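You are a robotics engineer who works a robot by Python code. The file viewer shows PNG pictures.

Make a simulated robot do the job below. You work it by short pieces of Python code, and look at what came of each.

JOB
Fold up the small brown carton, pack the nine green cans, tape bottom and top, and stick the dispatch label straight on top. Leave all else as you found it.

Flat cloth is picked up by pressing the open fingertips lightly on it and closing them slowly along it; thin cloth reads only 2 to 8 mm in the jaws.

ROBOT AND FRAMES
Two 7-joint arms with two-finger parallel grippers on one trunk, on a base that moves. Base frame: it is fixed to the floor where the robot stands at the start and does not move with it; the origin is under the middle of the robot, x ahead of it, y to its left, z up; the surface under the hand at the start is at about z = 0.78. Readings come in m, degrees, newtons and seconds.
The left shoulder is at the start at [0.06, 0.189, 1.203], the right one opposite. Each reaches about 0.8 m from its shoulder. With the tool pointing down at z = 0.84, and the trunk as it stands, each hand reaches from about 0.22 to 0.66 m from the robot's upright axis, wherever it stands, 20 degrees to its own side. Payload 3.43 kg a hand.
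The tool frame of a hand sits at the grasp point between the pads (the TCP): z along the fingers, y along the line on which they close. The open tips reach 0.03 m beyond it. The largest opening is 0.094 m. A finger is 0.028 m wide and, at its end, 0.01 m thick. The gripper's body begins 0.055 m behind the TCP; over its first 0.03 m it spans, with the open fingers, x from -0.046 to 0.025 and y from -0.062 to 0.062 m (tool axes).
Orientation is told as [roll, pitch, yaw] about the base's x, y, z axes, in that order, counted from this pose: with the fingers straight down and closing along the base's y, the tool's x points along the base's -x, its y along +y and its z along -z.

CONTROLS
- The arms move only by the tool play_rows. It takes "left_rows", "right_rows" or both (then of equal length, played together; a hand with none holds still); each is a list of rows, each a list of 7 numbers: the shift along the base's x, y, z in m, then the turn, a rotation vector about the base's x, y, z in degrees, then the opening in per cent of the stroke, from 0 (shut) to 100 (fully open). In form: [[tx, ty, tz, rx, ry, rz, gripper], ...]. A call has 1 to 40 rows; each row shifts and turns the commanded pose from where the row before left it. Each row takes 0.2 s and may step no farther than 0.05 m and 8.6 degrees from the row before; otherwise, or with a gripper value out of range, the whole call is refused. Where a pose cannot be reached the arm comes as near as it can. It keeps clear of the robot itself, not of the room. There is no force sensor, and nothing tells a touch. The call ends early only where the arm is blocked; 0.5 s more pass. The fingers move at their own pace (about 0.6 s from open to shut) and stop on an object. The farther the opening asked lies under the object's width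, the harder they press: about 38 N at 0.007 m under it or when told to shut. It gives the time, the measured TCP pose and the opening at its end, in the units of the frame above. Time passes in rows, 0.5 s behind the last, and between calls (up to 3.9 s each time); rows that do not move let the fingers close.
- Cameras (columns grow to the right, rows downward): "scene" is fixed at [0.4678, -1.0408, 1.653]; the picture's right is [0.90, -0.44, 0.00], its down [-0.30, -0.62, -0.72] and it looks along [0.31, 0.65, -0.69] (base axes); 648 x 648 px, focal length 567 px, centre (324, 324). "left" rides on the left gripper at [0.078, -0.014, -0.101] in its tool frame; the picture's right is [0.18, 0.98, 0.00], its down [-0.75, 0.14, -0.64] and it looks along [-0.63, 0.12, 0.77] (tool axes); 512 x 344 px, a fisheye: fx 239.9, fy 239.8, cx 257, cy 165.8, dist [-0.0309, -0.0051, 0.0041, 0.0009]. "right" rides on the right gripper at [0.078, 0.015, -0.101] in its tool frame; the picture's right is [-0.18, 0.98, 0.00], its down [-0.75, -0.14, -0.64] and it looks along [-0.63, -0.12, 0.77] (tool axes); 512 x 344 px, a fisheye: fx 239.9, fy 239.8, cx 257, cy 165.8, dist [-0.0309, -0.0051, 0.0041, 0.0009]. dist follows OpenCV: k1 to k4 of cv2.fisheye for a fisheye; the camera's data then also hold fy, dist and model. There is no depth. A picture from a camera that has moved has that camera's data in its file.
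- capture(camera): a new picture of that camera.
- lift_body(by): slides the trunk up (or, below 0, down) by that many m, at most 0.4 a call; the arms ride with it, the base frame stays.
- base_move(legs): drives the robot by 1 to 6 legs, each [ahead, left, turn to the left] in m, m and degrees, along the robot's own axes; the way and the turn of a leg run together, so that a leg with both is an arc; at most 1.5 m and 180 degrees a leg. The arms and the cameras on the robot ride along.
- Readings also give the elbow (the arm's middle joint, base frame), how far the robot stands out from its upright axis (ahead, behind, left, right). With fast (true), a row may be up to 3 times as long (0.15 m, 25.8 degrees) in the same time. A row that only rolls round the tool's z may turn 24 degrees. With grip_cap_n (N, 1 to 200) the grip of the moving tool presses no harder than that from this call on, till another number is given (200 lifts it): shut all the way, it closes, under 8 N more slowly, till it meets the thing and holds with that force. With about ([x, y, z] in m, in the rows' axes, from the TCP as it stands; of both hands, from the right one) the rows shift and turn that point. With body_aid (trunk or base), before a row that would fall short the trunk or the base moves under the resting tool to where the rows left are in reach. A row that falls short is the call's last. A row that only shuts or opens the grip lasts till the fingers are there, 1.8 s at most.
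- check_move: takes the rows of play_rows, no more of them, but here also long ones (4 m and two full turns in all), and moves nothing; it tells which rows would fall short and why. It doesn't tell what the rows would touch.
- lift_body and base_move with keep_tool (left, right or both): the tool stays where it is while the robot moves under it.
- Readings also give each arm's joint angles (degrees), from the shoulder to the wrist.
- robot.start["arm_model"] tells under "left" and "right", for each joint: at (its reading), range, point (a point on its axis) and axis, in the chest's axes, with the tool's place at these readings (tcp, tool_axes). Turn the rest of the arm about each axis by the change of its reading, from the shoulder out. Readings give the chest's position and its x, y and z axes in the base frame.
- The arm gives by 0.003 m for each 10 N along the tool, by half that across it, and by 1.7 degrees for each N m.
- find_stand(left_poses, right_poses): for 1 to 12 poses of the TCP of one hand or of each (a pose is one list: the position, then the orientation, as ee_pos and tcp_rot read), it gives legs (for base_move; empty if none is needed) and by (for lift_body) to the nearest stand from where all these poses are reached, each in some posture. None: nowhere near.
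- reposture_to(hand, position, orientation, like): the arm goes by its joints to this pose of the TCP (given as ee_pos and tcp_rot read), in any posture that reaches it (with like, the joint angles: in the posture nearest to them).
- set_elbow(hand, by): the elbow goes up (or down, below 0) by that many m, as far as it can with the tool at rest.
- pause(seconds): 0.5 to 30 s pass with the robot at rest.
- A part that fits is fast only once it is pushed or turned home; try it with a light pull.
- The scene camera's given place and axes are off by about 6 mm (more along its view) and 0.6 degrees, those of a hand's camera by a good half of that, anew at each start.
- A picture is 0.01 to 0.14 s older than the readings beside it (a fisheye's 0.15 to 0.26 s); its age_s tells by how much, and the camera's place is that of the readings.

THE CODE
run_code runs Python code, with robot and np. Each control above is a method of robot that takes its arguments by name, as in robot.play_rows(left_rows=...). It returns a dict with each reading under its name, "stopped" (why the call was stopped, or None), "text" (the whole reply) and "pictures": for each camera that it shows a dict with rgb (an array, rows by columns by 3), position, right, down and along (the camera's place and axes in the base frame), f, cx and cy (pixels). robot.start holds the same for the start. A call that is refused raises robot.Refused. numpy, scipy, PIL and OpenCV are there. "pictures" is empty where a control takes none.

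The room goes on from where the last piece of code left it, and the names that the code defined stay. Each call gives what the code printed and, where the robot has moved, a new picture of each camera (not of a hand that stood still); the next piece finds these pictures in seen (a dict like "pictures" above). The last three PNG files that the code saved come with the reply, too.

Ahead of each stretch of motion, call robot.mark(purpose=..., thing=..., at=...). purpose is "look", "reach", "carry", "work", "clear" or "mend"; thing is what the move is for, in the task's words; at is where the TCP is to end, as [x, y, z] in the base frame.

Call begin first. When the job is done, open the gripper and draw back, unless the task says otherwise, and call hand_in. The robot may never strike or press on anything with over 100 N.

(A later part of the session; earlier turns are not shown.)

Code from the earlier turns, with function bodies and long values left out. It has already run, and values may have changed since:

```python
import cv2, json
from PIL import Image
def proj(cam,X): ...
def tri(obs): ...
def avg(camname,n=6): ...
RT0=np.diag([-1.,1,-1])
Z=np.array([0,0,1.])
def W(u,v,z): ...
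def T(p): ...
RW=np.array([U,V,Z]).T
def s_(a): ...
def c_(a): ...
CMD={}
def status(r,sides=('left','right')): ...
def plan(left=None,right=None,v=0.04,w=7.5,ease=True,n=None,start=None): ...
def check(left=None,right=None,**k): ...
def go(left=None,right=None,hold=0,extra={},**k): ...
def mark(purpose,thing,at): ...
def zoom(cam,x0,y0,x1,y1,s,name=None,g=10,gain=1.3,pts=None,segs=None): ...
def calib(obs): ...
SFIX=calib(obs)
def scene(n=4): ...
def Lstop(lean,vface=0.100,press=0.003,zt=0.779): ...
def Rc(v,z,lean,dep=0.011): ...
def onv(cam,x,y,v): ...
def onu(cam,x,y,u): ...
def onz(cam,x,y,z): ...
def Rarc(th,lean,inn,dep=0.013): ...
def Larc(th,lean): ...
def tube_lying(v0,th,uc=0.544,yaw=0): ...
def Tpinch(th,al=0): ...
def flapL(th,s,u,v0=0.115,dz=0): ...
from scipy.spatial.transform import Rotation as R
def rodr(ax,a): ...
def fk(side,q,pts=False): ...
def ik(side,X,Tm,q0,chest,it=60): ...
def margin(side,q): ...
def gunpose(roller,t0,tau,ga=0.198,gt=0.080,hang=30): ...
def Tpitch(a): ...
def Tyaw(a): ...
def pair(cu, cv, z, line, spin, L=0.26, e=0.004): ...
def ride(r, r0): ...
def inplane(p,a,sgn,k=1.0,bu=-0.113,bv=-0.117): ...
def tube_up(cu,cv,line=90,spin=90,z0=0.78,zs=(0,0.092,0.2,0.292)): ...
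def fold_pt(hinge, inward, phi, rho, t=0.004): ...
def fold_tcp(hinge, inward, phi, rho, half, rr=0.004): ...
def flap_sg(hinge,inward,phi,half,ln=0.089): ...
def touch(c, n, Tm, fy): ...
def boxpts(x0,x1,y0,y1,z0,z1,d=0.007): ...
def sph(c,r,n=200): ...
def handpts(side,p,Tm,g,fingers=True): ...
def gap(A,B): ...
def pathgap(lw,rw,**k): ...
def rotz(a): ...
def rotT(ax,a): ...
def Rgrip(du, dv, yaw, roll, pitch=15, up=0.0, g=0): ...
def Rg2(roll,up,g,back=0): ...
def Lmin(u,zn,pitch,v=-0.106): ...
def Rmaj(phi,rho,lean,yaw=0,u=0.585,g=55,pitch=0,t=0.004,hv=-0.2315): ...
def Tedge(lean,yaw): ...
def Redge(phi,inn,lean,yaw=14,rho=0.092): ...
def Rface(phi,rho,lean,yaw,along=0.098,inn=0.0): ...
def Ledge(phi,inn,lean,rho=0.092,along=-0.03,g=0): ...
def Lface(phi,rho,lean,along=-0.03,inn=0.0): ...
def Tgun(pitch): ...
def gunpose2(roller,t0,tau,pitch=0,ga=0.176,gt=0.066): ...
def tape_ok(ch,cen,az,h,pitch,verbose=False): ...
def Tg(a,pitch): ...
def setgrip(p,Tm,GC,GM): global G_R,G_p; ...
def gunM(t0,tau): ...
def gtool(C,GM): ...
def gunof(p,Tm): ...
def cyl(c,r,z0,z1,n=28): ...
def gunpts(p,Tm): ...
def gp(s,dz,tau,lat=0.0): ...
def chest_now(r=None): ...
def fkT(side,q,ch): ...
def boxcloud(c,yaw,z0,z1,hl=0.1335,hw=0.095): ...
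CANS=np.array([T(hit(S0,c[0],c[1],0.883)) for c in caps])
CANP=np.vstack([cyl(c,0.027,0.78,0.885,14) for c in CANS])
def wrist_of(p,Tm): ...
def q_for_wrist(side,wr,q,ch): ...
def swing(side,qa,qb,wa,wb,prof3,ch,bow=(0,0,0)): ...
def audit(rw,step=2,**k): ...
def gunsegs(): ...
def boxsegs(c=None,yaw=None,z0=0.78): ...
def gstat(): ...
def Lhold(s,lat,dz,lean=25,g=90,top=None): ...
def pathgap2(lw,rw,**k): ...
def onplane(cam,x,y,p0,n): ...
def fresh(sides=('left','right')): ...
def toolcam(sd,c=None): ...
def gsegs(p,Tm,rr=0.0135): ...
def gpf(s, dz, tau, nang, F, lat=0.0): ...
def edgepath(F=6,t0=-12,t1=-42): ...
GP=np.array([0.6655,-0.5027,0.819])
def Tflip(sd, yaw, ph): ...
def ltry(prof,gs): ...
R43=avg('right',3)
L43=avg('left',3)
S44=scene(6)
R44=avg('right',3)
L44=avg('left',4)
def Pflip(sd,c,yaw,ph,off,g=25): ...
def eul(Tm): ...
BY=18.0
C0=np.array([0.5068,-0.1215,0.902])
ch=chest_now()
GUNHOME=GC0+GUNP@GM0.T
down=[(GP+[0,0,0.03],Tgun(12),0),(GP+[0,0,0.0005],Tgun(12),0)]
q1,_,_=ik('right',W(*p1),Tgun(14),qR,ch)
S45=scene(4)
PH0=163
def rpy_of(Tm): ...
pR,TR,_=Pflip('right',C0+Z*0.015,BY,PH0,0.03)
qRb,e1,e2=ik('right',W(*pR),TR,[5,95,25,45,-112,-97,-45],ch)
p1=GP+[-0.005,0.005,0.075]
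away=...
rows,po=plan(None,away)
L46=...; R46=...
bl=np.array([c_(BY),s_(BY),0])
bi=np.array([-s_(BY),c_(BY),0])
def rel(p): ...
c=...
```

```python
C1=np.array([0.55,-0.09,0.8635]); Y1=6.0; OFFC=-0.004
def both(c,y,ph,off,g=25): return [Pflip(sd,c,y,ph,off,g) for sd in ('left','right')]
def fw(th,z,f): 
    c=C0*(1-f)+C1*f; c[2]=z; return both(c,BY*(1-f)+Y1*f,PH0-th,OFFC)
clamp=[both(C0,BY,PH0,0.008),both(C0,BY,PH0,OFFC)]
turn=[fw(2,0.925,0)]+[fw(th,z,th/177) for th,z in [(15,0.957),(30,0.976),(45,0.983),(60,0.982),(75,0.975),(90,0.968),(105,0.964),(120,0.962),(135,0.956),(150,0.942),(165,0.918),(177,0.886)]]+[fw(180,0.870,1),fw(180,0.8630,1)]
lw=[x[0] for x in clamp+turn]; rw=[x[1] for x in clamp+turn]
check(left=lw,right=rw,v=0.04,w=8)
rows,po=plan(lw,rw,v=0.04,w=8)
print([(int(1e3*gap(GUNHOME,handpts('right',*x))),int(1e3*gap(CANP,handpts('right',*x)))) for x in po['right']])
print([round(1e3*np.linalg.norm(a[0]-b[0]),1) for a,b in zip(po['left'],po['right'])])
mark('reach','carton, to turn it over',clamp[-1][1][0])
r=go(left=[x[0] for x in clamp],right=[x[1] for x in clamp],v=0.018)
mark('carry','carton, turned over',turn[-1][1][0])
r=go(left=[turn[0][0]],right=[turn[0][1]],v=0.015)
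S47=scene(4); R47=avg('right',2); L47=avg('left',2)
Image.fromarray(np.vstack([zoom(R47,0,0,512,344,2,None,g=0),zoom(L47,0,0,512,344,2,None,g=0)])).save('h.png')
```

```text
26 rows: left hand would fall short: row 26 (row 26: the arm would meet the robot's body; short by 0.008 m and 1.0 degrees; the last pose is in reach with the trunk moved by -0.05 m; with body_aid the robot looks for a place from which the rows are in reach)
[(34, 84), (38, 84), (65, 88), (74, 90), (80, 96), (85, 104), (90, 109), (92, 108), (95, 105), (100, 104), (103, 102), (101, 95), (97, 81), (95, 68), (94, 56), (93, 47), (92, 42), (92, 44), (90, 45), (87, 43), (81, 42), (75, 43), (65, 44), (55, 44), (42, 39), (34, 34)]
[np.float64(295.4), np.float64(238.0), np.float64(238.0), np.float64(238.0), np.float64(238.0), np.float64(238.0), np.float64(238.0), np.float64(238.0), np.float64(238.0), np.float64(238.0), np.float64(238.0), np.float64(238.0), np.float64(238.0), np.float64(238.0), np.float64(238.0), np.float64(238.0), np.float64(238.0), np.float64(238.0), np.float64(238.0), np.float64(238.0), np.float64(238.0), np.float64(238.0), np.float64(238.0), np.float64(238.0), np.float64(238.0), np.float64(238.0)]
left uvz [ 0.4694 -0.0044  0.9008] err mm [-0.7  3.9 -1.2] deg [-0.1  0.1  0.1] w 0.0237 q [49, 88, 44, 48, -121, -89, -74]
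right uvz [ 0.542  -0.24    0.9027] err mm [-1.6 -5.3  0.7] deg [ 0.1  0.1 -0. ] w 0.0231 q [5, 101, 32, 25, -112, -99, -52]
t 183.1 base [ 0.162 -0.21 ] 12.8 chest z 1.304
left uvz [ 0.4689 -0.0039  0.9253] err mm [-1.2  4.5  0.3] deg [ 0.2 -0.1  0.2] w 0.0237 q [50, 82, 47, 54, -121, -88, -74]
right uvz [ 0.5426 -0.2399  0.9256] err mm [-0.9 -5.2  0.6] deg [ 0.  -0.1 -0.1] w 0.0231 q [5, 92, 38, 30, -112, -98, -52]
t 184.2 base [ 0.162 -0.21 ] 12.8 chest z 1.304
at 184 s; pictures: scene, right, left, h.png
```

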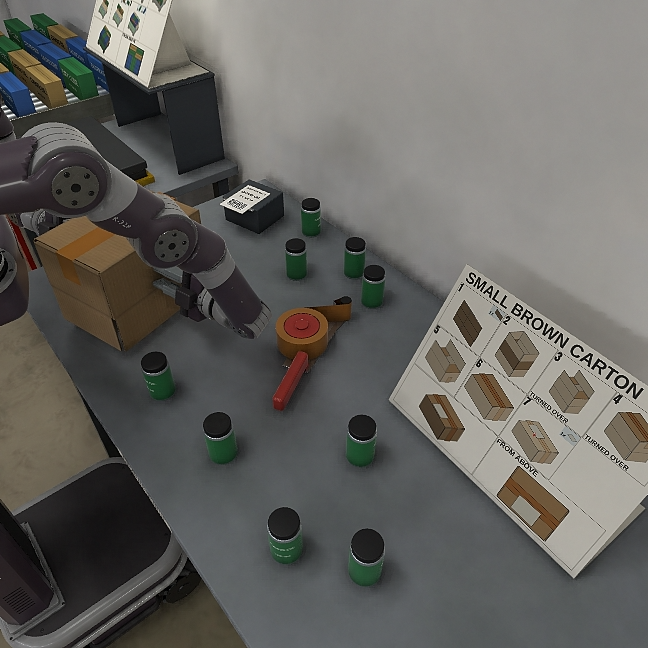

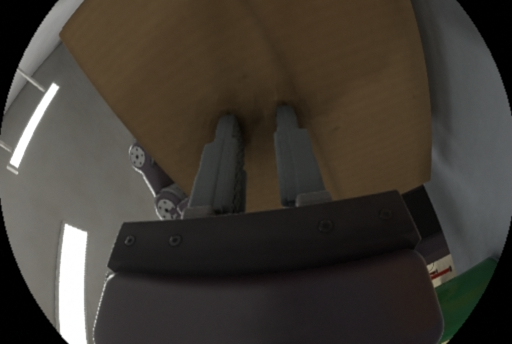

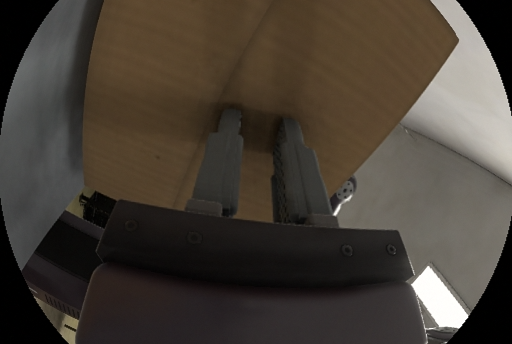

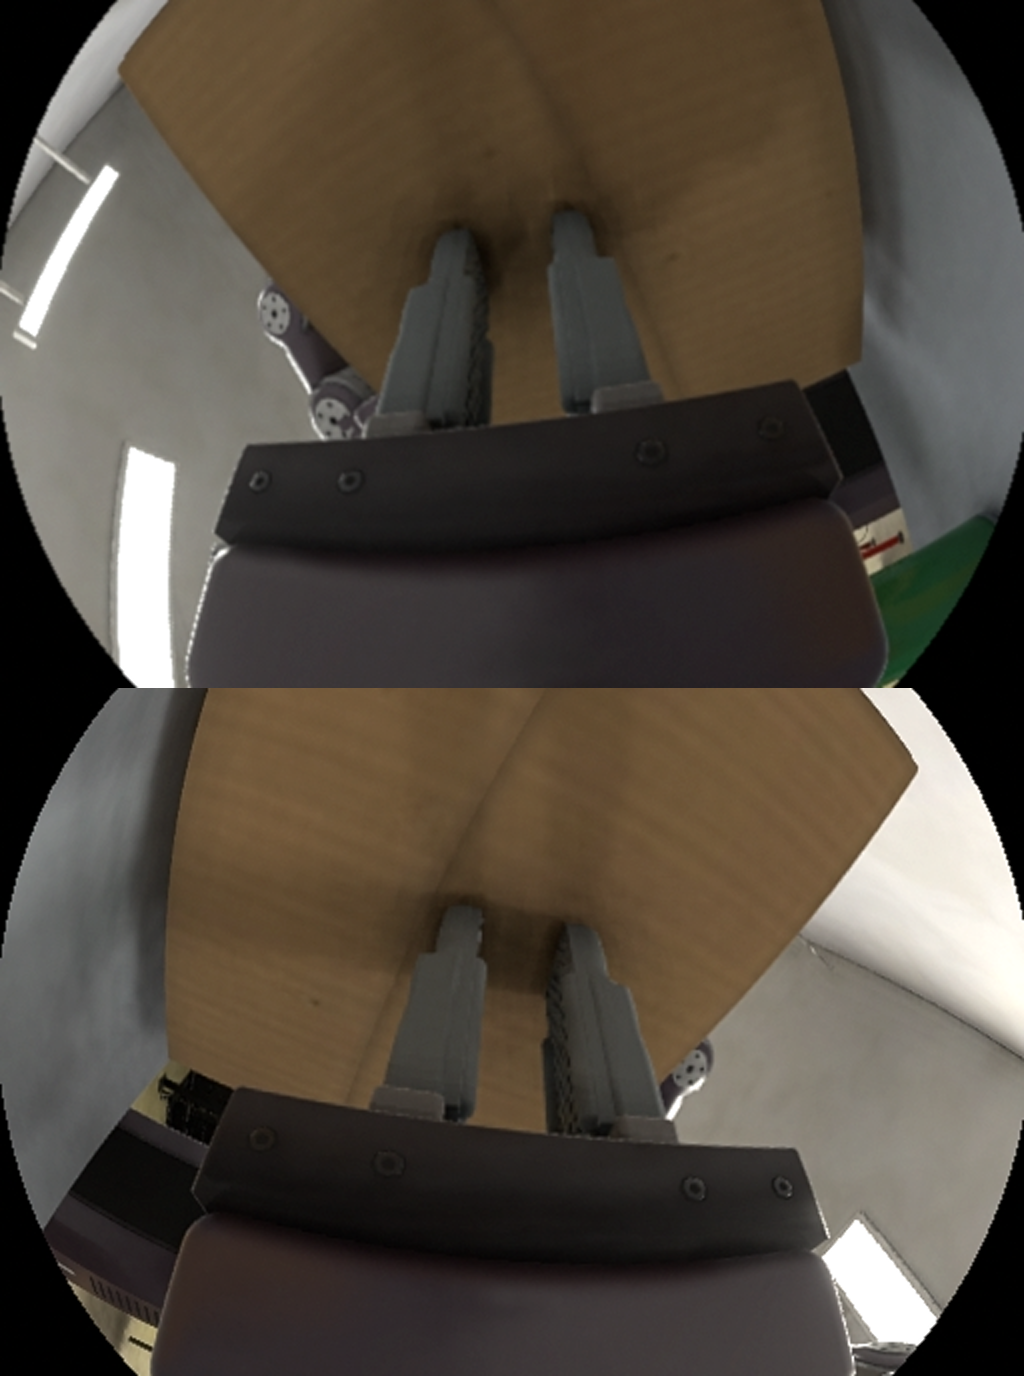

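```python
def mkturn():
    return [fw(th,z,th/177) for th,z in [(15,0.957),(30,0.976),(45,0.983),(60,0.982),(75,0.975),(90,0.968),(105,0.964),(120,0.962),(135,0.956),(150,0.942),(165,0.918),(177,0.886)]]+[fw(180,0.870,1),fw(180,0.8625,1)]
for c,y in [((0.545,-0.10),9),((0.54,-0.105),9),((0.535,-0.105),10),((0.55,-0.11),8)]:
    C1=np.array([*c,0.8635]); Y1=y; turn=mkturn(); rel_=both(C1+Z*0.01,Y1,PH0-180,0.02)
    lw=[x[0] for x in turn]; rw=[x[1] for x in turn]
    print(c,y); check(left=lw,right=rw,v=0.04,w=8)
    for x in (rw[-2],rw[-1],rel_[1]): print('  ',int(1e3*gap(GUNHOME,handpts('right',*x))),int(1e3*gap(CANP,handpts('right',*x))),end='')
    print()
```

```text
(0.545, -0.1) 9
24 rows: every row is in reach
   25 38   22 36   24 38
(0.54, -0.105) 9
24 rows: every row is in reach
   30 32   26 30   26 33
(0.535, -0.105) 10
24 rows: every row is in reach
   29 32   26 30   27 33
(0.55, -0.11) 8
24 rows: every row is in reach
   26 36   22 34   20 37
at 184 s; pictures: scene
```

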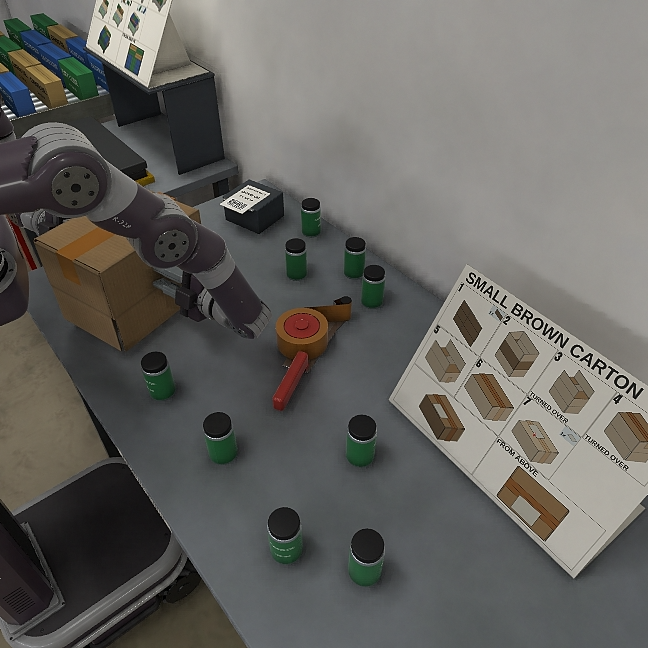

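```python
C1=np.array([0.538,-0.102,0.8635]); Y1=9.5; turn=mkturn()
c=check(left=[x[0] for x in turn],right=[x[1] for x in turn],v=0.04,w=7)
if 'every row' in c['text']:
    mark('carry','carton, turned over',turn[-1][1][0])
    r=go(left=[x[0] for x in turn[:-3]]+[fw(180,0.884,1)[0]],right=[x[1] for x in turn[:-3]]+[fw(180,0.884,1)[1]],v=0.04,w=7)
    S48=scene(4); R48=avg('right',2); L48=avg('left',2)
    sg=boxsegs(np.array([C1[0],C1[1],0.884-0.0825+0.115]),Y1,0.884-0.0825)
    Image.fromarray(np.vstack([zoom(R48,0,0,512,344,2,None,g=0,segs=sg),zoom(L48,0,0,512,344,2,None,g=0,segs=sg)])).save('h.png')
    zoom(S48,10,150,330,400,3,'s.png',g=20,gain=1.3,segs=sg)
```

```text
27 rows: every row is in reach
left uvz [0.5169 0.0201 0.8849] err mm [-1.4  4.7  0.9] deg [-0.1  0.1 -0.5] w 0.0237 q [43, 108, 13, 48, -123, -96, 117]
right uvz [ 0.5577 -0.2234  0.8853] err mm [ 0.1 -4.1  1.3] deg [-0.1 -0.  -0.5] w 0.0231 q [4, 108, 14, 44, -103, -93, 121]
t 189.9 base [ 0.162 -0.21 ] 12.8 chest z 1.3041
at 190 s; pictures: scene, right, left, h.png, s.png
```

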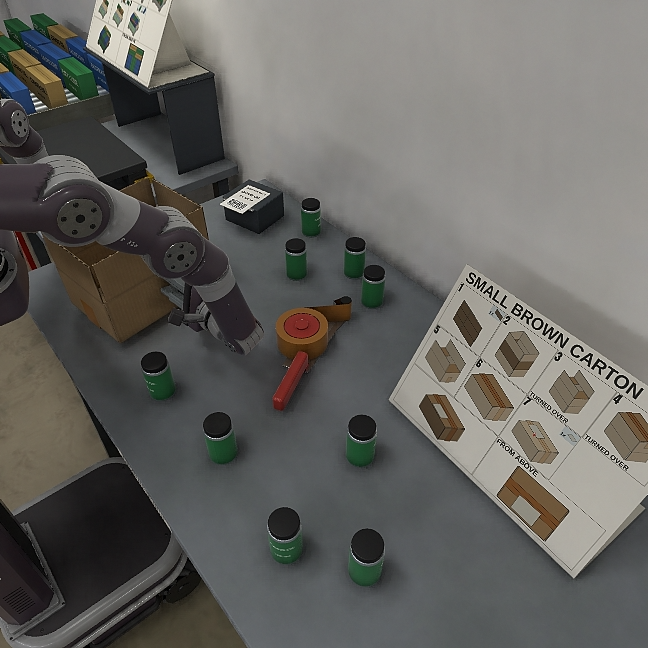

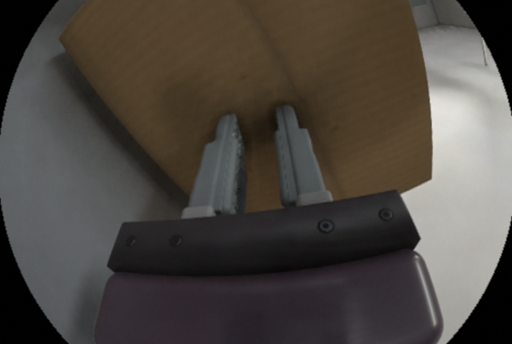

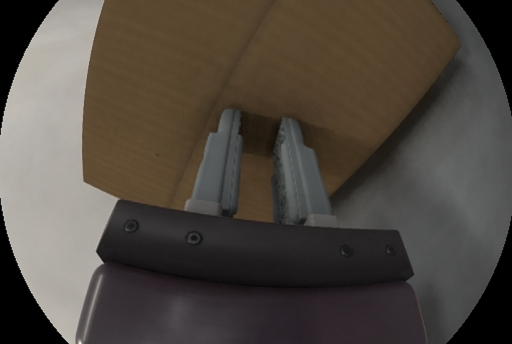

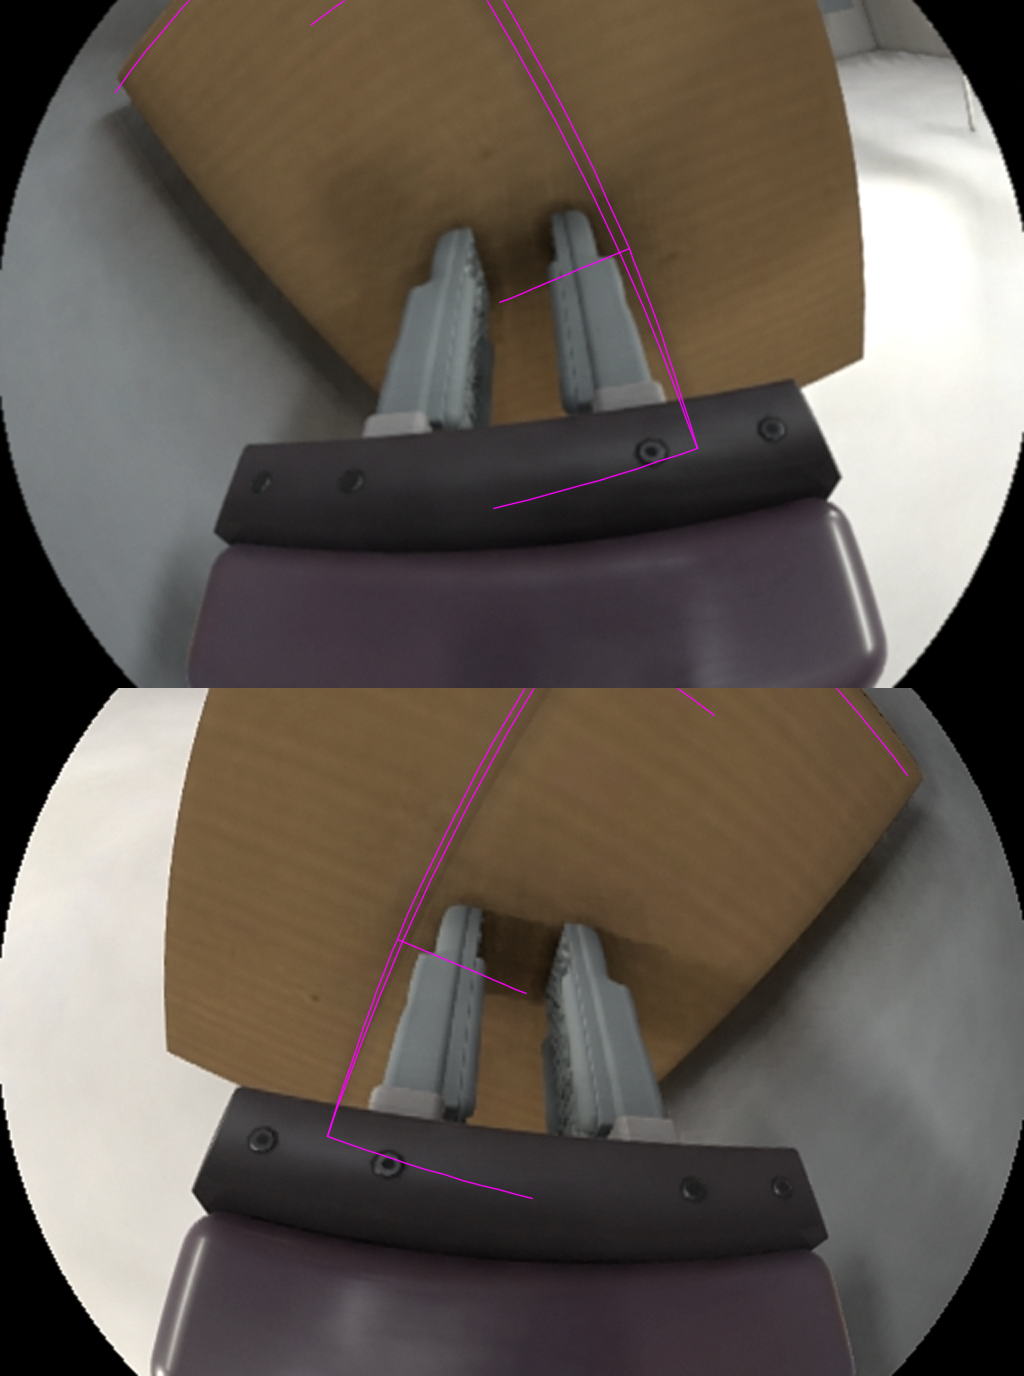

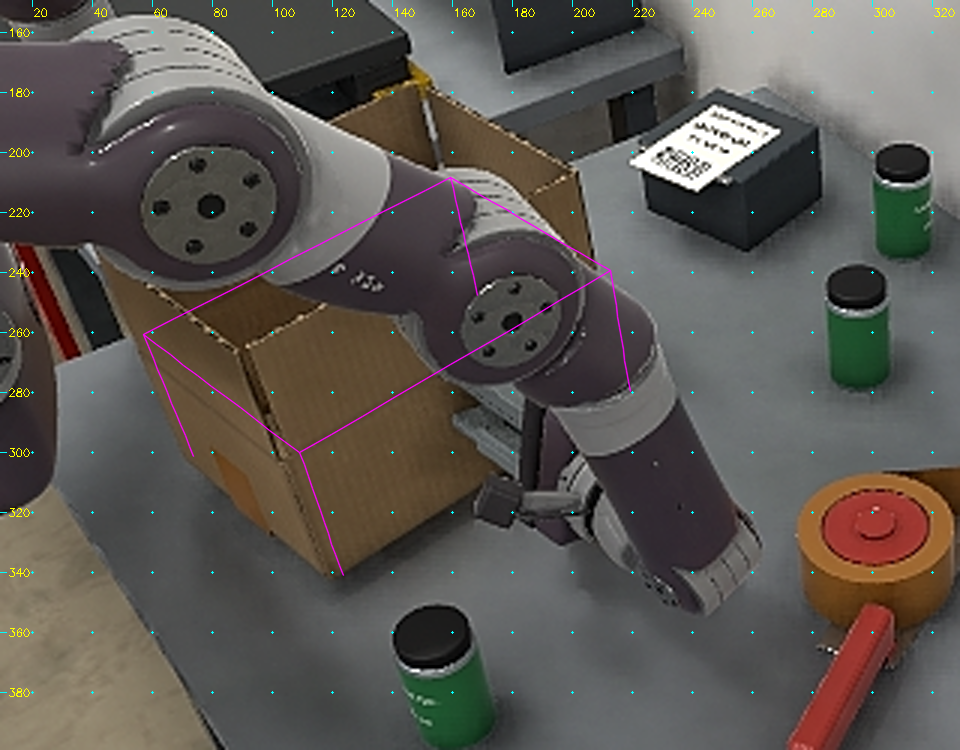

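```python
mark('carry','carton, turned over',fw(180,0.863,1)[1][0])
d=[fw(180,0.868,1),fw(180,0.8628,1)]
r=go(left=[x[0] for x in d],right=[x[1] for x in d],v=0.012)
d=[both(C1,Y1,PH0-180,0.012,30),both(C1+Z*0.03,Y1,PH0-180,0.035,45),both(C1+Z*0.12,Y1,PH0-180,0.06,70)]
mark('clear','carton',d[-1][1][0])
r=go(left=[x[0] for x in d],right=[x[1] for x in d],v=0.035)
S49=scene(6); R49=avg('right',3); L49=avg('left',3)
Image.fromarray(np.vstack([zoom(R49,0,0,512,344,2,None,g=20),zoom(L49,0,0,512,344,2,None,g=20)])).save('h.png')
zoom(S49,10,150,260,400,4,'s.png',g=10,gain=1.3)
```

```text
left uvz [0.5176 0.0198 0.8636] err mm [-0.8  4.5  0.8] deg [-0.1  0.2 -0.5] w 0.0237 q [43, 115, 9, 41, -123, -98, 120]
right uvz [ 0.5577 -0.224   0.8636] err mm [ 0.  -4.6  0.8] deg [ 0.1  0.1 -0.5] w 0.0231 q [4, 117, 9, 36, -102, -94, 125]
t 191.0 base [ 0.162 -0.21 ] 12.8 chest z 1.3041
left uvz [0.508  0.078  0.9837] err mm [ 0.3 -0.4  0.2] deg [-0.1 -0.1 -0.2] w 0.0658 q [50, 86, 18, 65, -130, -98, 116]
right uvz [ 0.5651 -0.2841  0.9818] err mm [-3.1 -1.6 -1.7] deg [ 0.2  0.  -0.1] w 0.0661 q [13, 84, 22, 63, -112, -94, 117]
t 193.4 base [ 0.162 -0.21 ] 12.8 chest z 1.304
at 193 s; pictures: scene, right, left, h.png, s.png
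```

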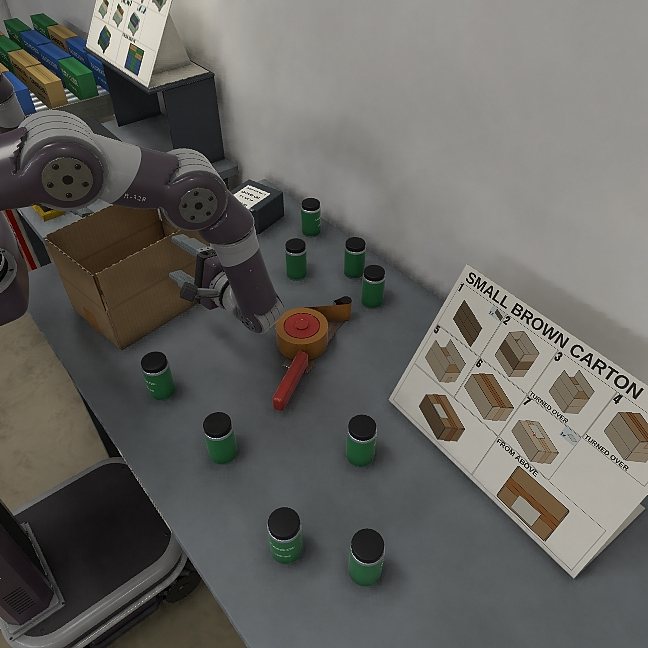

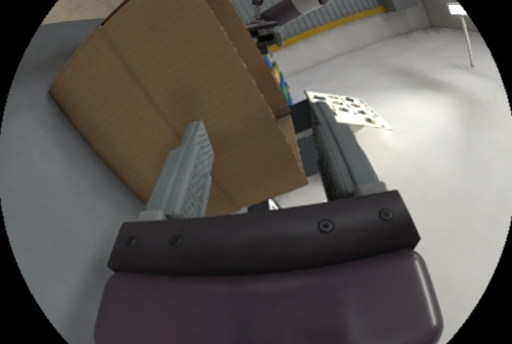

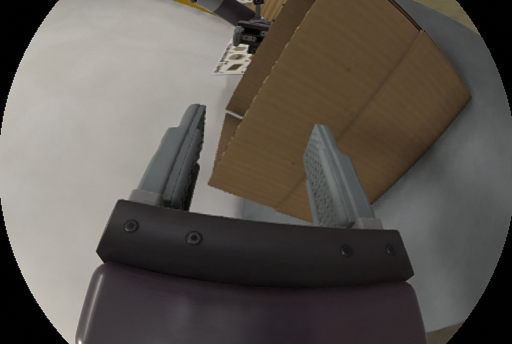

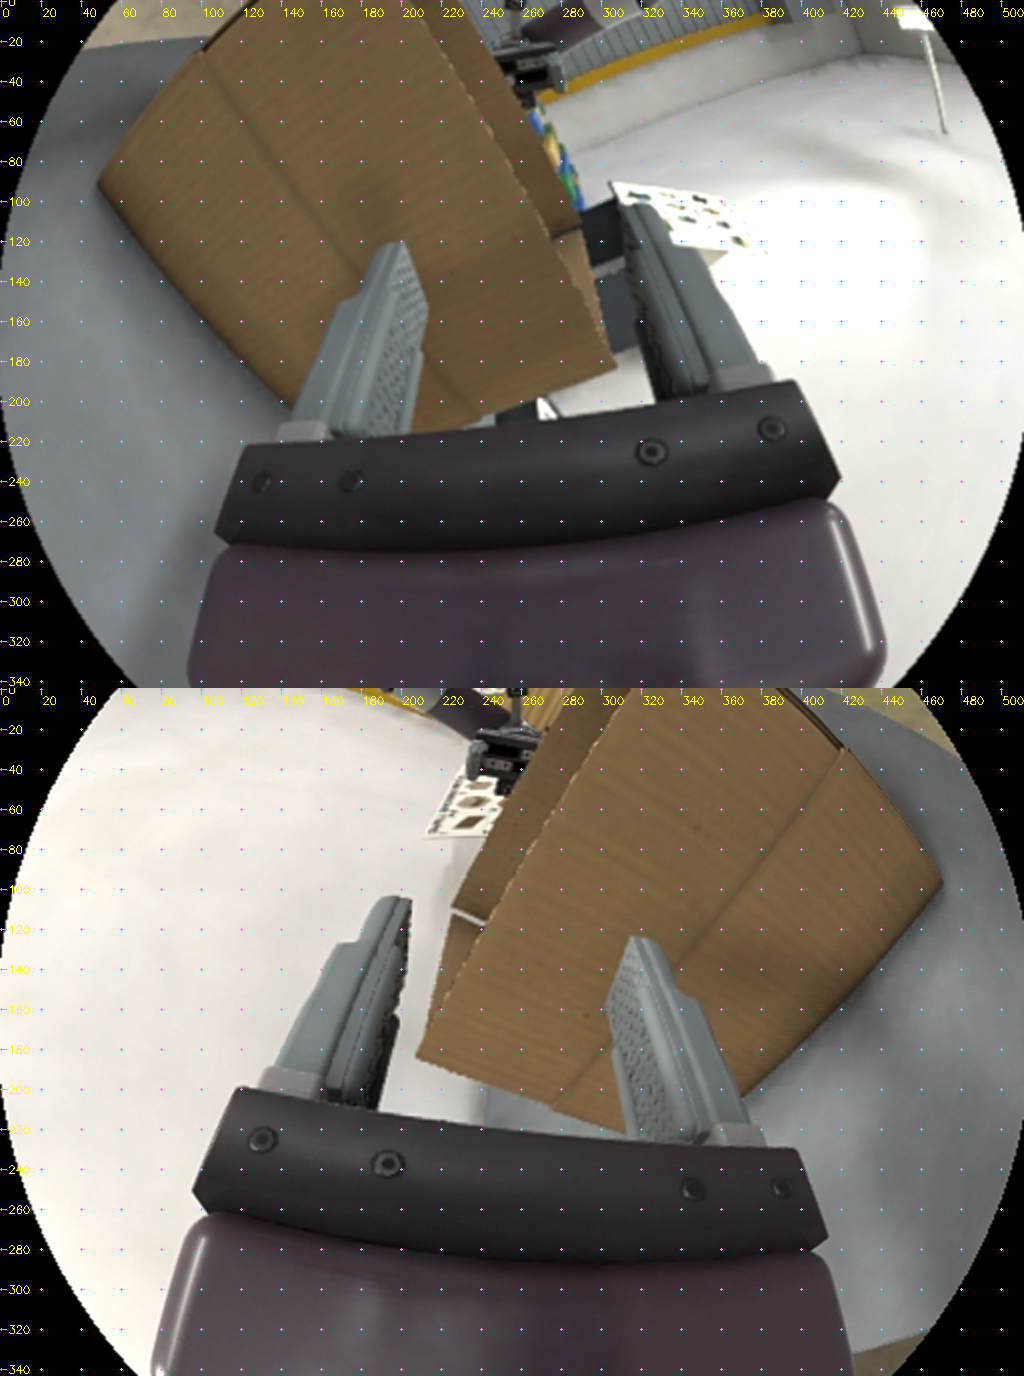

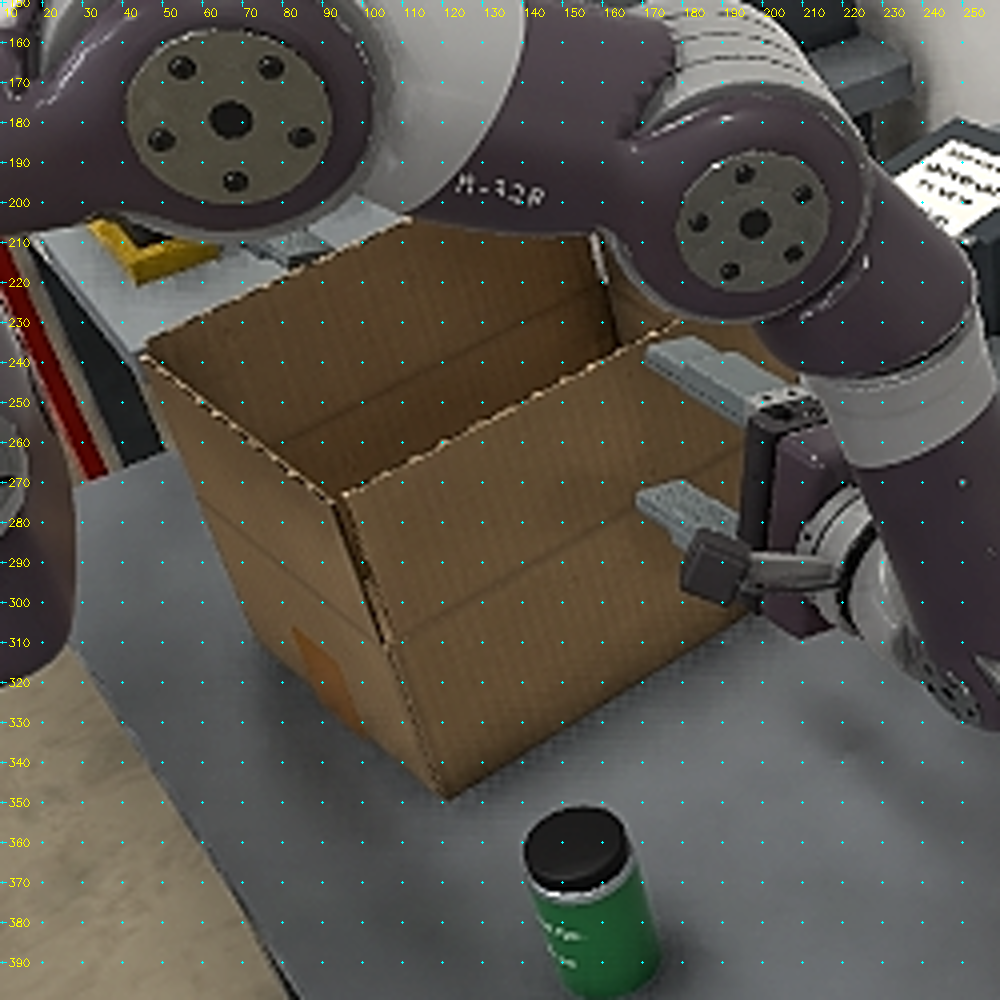

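```python
from scipy.optimize import minimize
def canhull(cam,u,v,r=0.025,z0=0.78,z1=0.883,rc=None):
    a=np.radians(np.arange(0,360,12)); ring=np.c_[np.cos(a),np.sin(a),0*a]; rc=rc or r
    P=np.vstack([np.array([u,v,z0])+r*ring,np.array([u,v,z1-0.016])+r*ring,np.array([u,v,z1])+rc*ring])
    return proj(cam,P@RW.T)
def canmask(cam):
    im=cam['rgb'].astype(float); Rc,G,B=im[...,0],im[...,1],im[...,2]
    green=np.clip((G-(Rc+B)/2)/(G+10)/0.30,0,1); dark=np.clip((75-im.max(2))/25,0,1)
    return green,dark
def fitcan(cams,u,v,free=False,r=0.025,z1=0.883,rc=0.0225):
    data=[]
    for cam in cams:
        h=canhull(cam,u,v,r,z1=z1); x0,y0=np.floor(h.min(0)-8).astype(int); x1,y1=np.ceil(h.max(0)+8).astype(int)
        x0=max(x0,0); y0=max(y0,0); g,d=canmask(cam); m=np.maximum(g,d)[y0:y1,x0:x1]
        m=cv2.morphologyEx(m.astype(np.float32),cv2.MORPH_CLOSE,np.ones((5,5),np.uint8))
        data.append((cam,x0,y0,m))
    def f(x):
        e=0
        for cam,x0,y0,m in data:
            h=canhull(cam,x[0]/1e3,x[1]/1e3,x[2]/1e3 if free else r,z1=x[3]/1e3 if free else z1,rc=x[4]/1e3 if free else rc)
            hh=cv2.convexHull(np.float32((h-[x0,y0]+0.5)*6-0.5)); big=np.zeros((m.shape[0]*6,m.shape[1]*6),np.uint8)
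            cv2.fillConvexPoly(big,np.int32(hh*16),255,cv2.LINE_AA,4); sm=cv2.resize(big,(m.shape[1],m.shape[0]),interpolation=cv2.INTER_AREA)/255.
            e+=((sm-m)**2).sum()/max(m.sum(),1)
        return e
    x0=np.array([u*1e3,v*1e3]+([r*1e3,z1*1e3,rc*1e3] if free else []))
    s=minimize(f,x0,method='Nelder-Mead',options=dict(initial_simplex=np.vstack([x0]+[x0+3*e for e in np.eye(len(x0))]),xatol=0.1,fatol=1e-4))
    return (s.x/1e3).round(4),round(s.fun/len(cams),3)
S50=scene(10)
for i in (1,2,3,4): print(i+1,'free',fitcan([S50,R43],*CANS[i][:2],free=True))
for i,c in enumerate(CANS):
    out=[fitcan([S50 if i<8 else S49],*c[:2])]
    for nm,cam,idx in (('R43',R43,(1,2,3)),('R44',R44,(0,4)),('L44',L44,(8,)),('L43',L43,(8,7))):
        if i in idx: out.append((nm,fitcan([cam],*c[:2])))
    print(i+1,c,out)
# column: base plate's front right corner
for z in (0.25,0.3,0.35,0.4): print(z,onz(S44,63,603,z)[:2]-[0.162,-0.21],onz(R43,128,167,z)[:2]-[-0.064,-0.162],onz(R43,178,184,z)[:2]-[-0.064,-0.162])
```

```text
2 free (array([ 0.4465, -0.5646,  0.0274,  0.8764,  0.0115]), np.float64(0.14))
3 free (array([ 0.4283, -0.7786,  0.0278,  0.8718,  0.014 ]), np.float64(0.217))
4 free (array([ 5.010e-01, -8.805e-01,  2.740e-02,  8.684e-01,  1.000e-04]), np.float64(0.17))
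5 free (array([ 0.6329, -0.725 ,  0.0276,  0.8762,  0.0167]), np.float64(0.223))
1 [ 0.42311055 -0.38384897  0.883     ] [(array([ 0.4233, -0.3819]), np.float64(0.198)), ('R44', (array([ 0.4325, -0.3694]), np.float64(0.517)))]
2 [ 0.43913954 -0.57686501  0.883     ] [(array([ 0.4394, -0.5742]), np.float64(0.129)), ('R43', (array([ 0.4515, -0.5552]), np.float64(0.091)))]
3 [ 0.41912133 -0.78711077  0.883     ] [(array([ 0.4221, -0.7834]), np.float64(0.14)), ('R43', (array([ 0.4363, -0.753 ]), np.float64(0.325)))]
4 [ 0.48893802 -0.8866443   0.883     ] [(array([ 0.4931, -0.8846]), np.float64(0.134)), ('R43', (array([ 0.5032, -0.8747]), np.float64(0.296)))]
5 [ 0.62010993 -0.73268685  0.883     ] [(array([ 0.6219, -0.732 ]), np.float64(0.133)), ('R44', (array([ 0.6321, -0.7183]), np.float64(0.475)))]
6 [ 0.90883032 -0.4547858   0.883     ] [(array([ 0.9148, -0.4475]), np.float64(0.322))]
7 [ 0.94923898 -0.35027762  0.883     ] [(array([ 0.9528, -0.3465]), np.float64(0.296))]
8 [ 0.84186259 -0.2669799   0.883     ] [(array([ 0.8454, -0.2606]), np.float64(0.184)), ('L43', (array([ 0.8788, -0.2661]), np.float64(0.354)))]
9 [ 0.97534654 -0.15512418  0.883     ] [(array([ 0.9784, -0.1503]), np.float64(0.277)), ('L44', (array([ 0.9919, -0.1275]), np.float64(0.117))), ('L43', (array([ 0.9813, -0.122 ]), np.float64(0.126)))]
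0.25 [-0.0967 -0.1329] [-0.1119  0.1282] [-0.0997 -0.1294]
0.3 [-0.0913 -0.1604] [-0.0719  0.1041] [-0.0605 -0.1382]
0.35 [-0.0859 -0.1879] [-0.0319  0.0801] [-0.0212 -0.1469]
0.4 [-0.0805 -0.2154] [0.0081 0.056 ] [ 0.0181 -0.1557]
at 193 s; pictures: none, as the robot has not moved
```

```python
def cansegs(u,v,r=0.025,z0=0.78,z1=0.883):
    sg=[]
    for z in (z0,z1):
        P=[np.array([u+r*c_(a),v+r*s_(a),z]) for a in range(0,361,20)]; sg+=list(zip(P[:-1],P[1:]))
    return sg
allsg=sum([cansegs(*c[:2]) for c in CANS],[])
zoom(R43,300,30,512,230,5,'a.png',g=10,gain=1.3,segs=allsg)
zoom(S50,130,340,400,600,4,'b.png',g=10,gain=1.3,segs=allsg)
zoom(L44,260,70,420,180,7,'c.png',g=10,gain=1.3,segs=allsg)
print(SFIX)
```

```text
{'position': array([ 0.46128845, -1.03958873,  1.65619509]), 'right': array([ 0.89295767, -0.45023037,  0.00310949]), 'down': array([-0.31228925, -0.62435926, -0.7159543 ]), 'along': array([ 0.3242721 ,  0.63829835, -0.69809724])}
at 193 s; pictures: a.png, b.png, c.png
```

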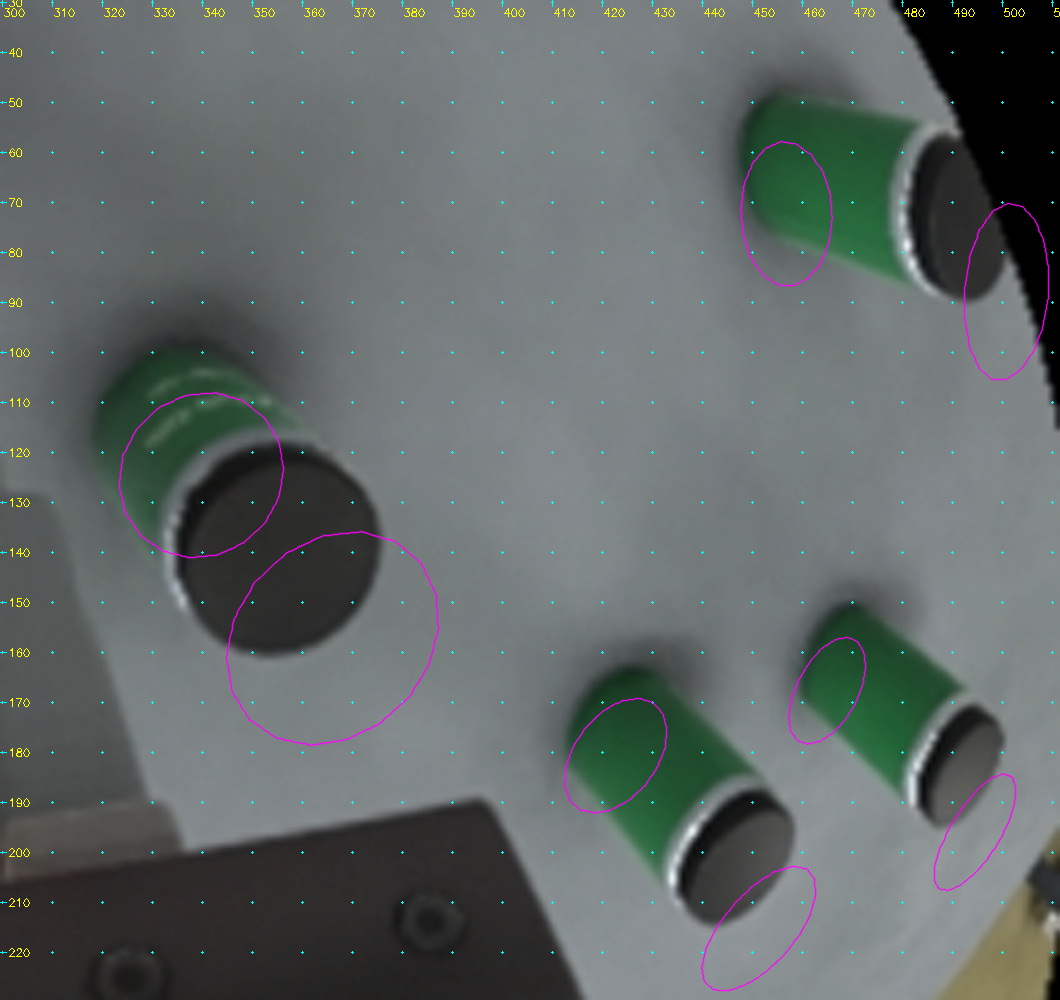

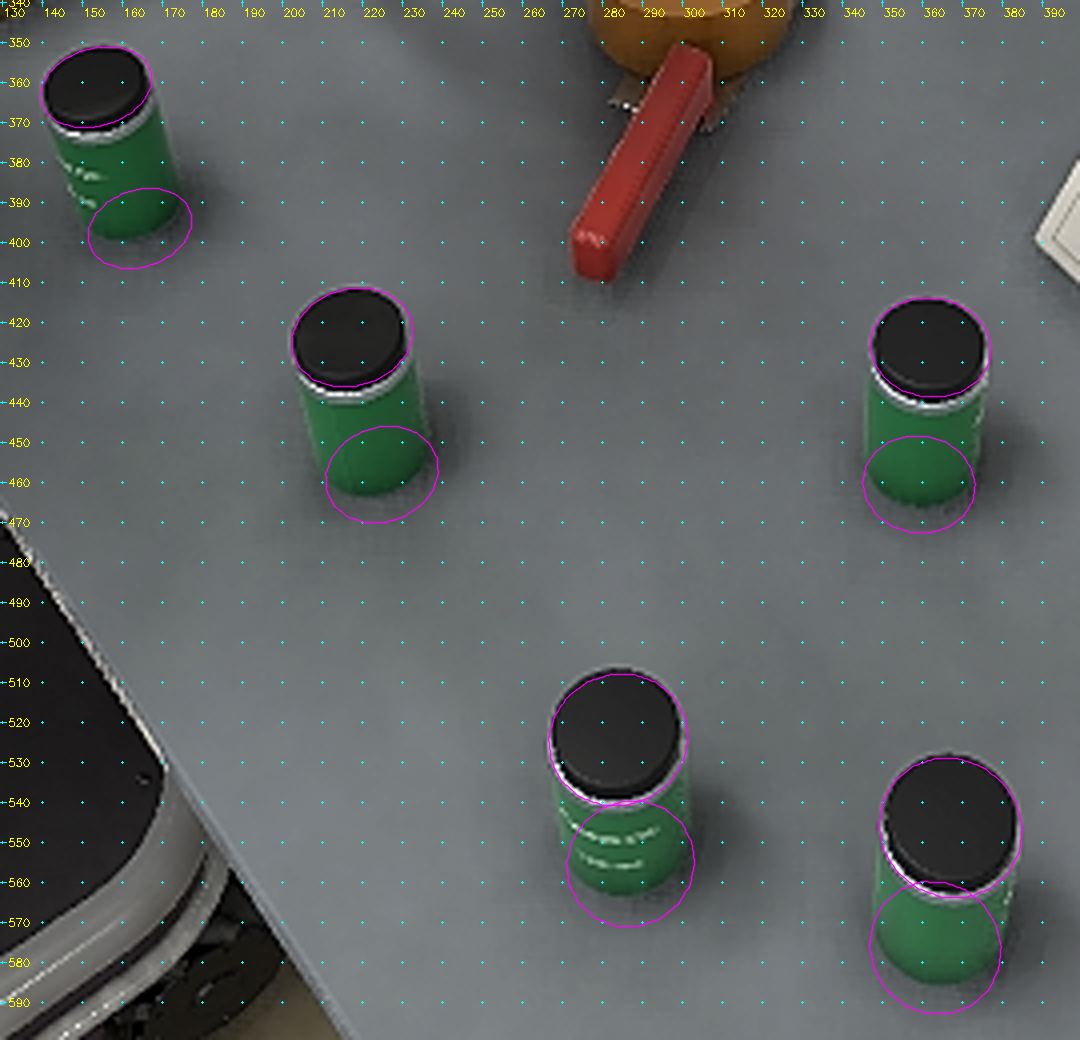

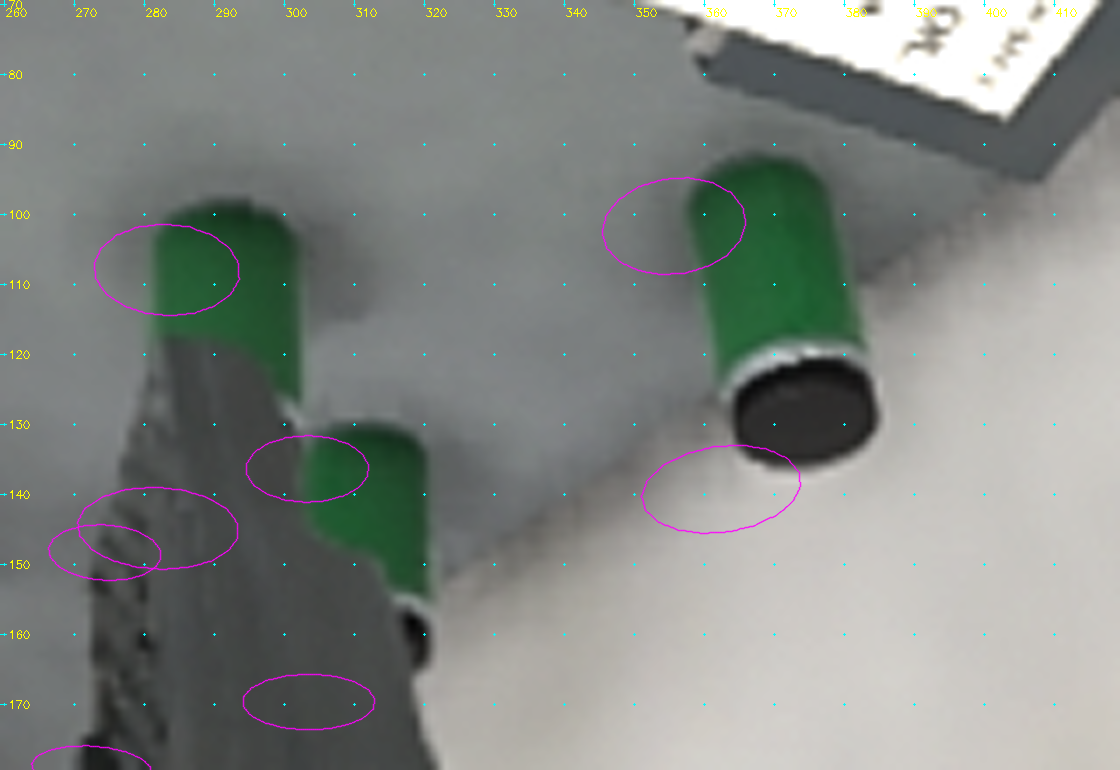

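```python
for n,obs in [(2,[(R43,356,140.5),(S50,217,422.3)]),(3,[(R43,448,202.5),(S50,283.5,521.5)]),(4,[(R43,492.5,183),(S50,366.5,543.5)]),(5,[(R43,492.5,73.5),(S50,362,424.5)]),(9,[(L44,374.5,129.5),(S50,311,202)])]:
    X,e=tri(obs); print(n,T(X).round(4),e)
zoom(S50,270,185,400,315,8,'a.png',g=10,gain=1.3)
zoom(S50,130,340,250,470,8,'b.png',g=10,gain=1.8)
```

```text
2 [ 0.4459 -0.5634  0.8666] [array([-1.1,  0.9]), array([ 0.9, -0.2])]
3 [ 0.4278 -0.7769  0.8662] [array([-1.2,  1. ]), array([ 1.6, -0.7])]
4 [ 0.5008 -0.8783  0.8649] [array([-1.3,  1.1]), array([ 1.9, -1.4])]
5 [ 0.6318 -0.7217  0.8657] [array([-0.2,  0.2]), array([ 0.2, -0.3])]
9 [ 0.9937 -0.1305  0.8661] [array([0.5, 0.7]), array([-0.3,  0.7])]
at 193 s; pictures: a.png, b.png
```

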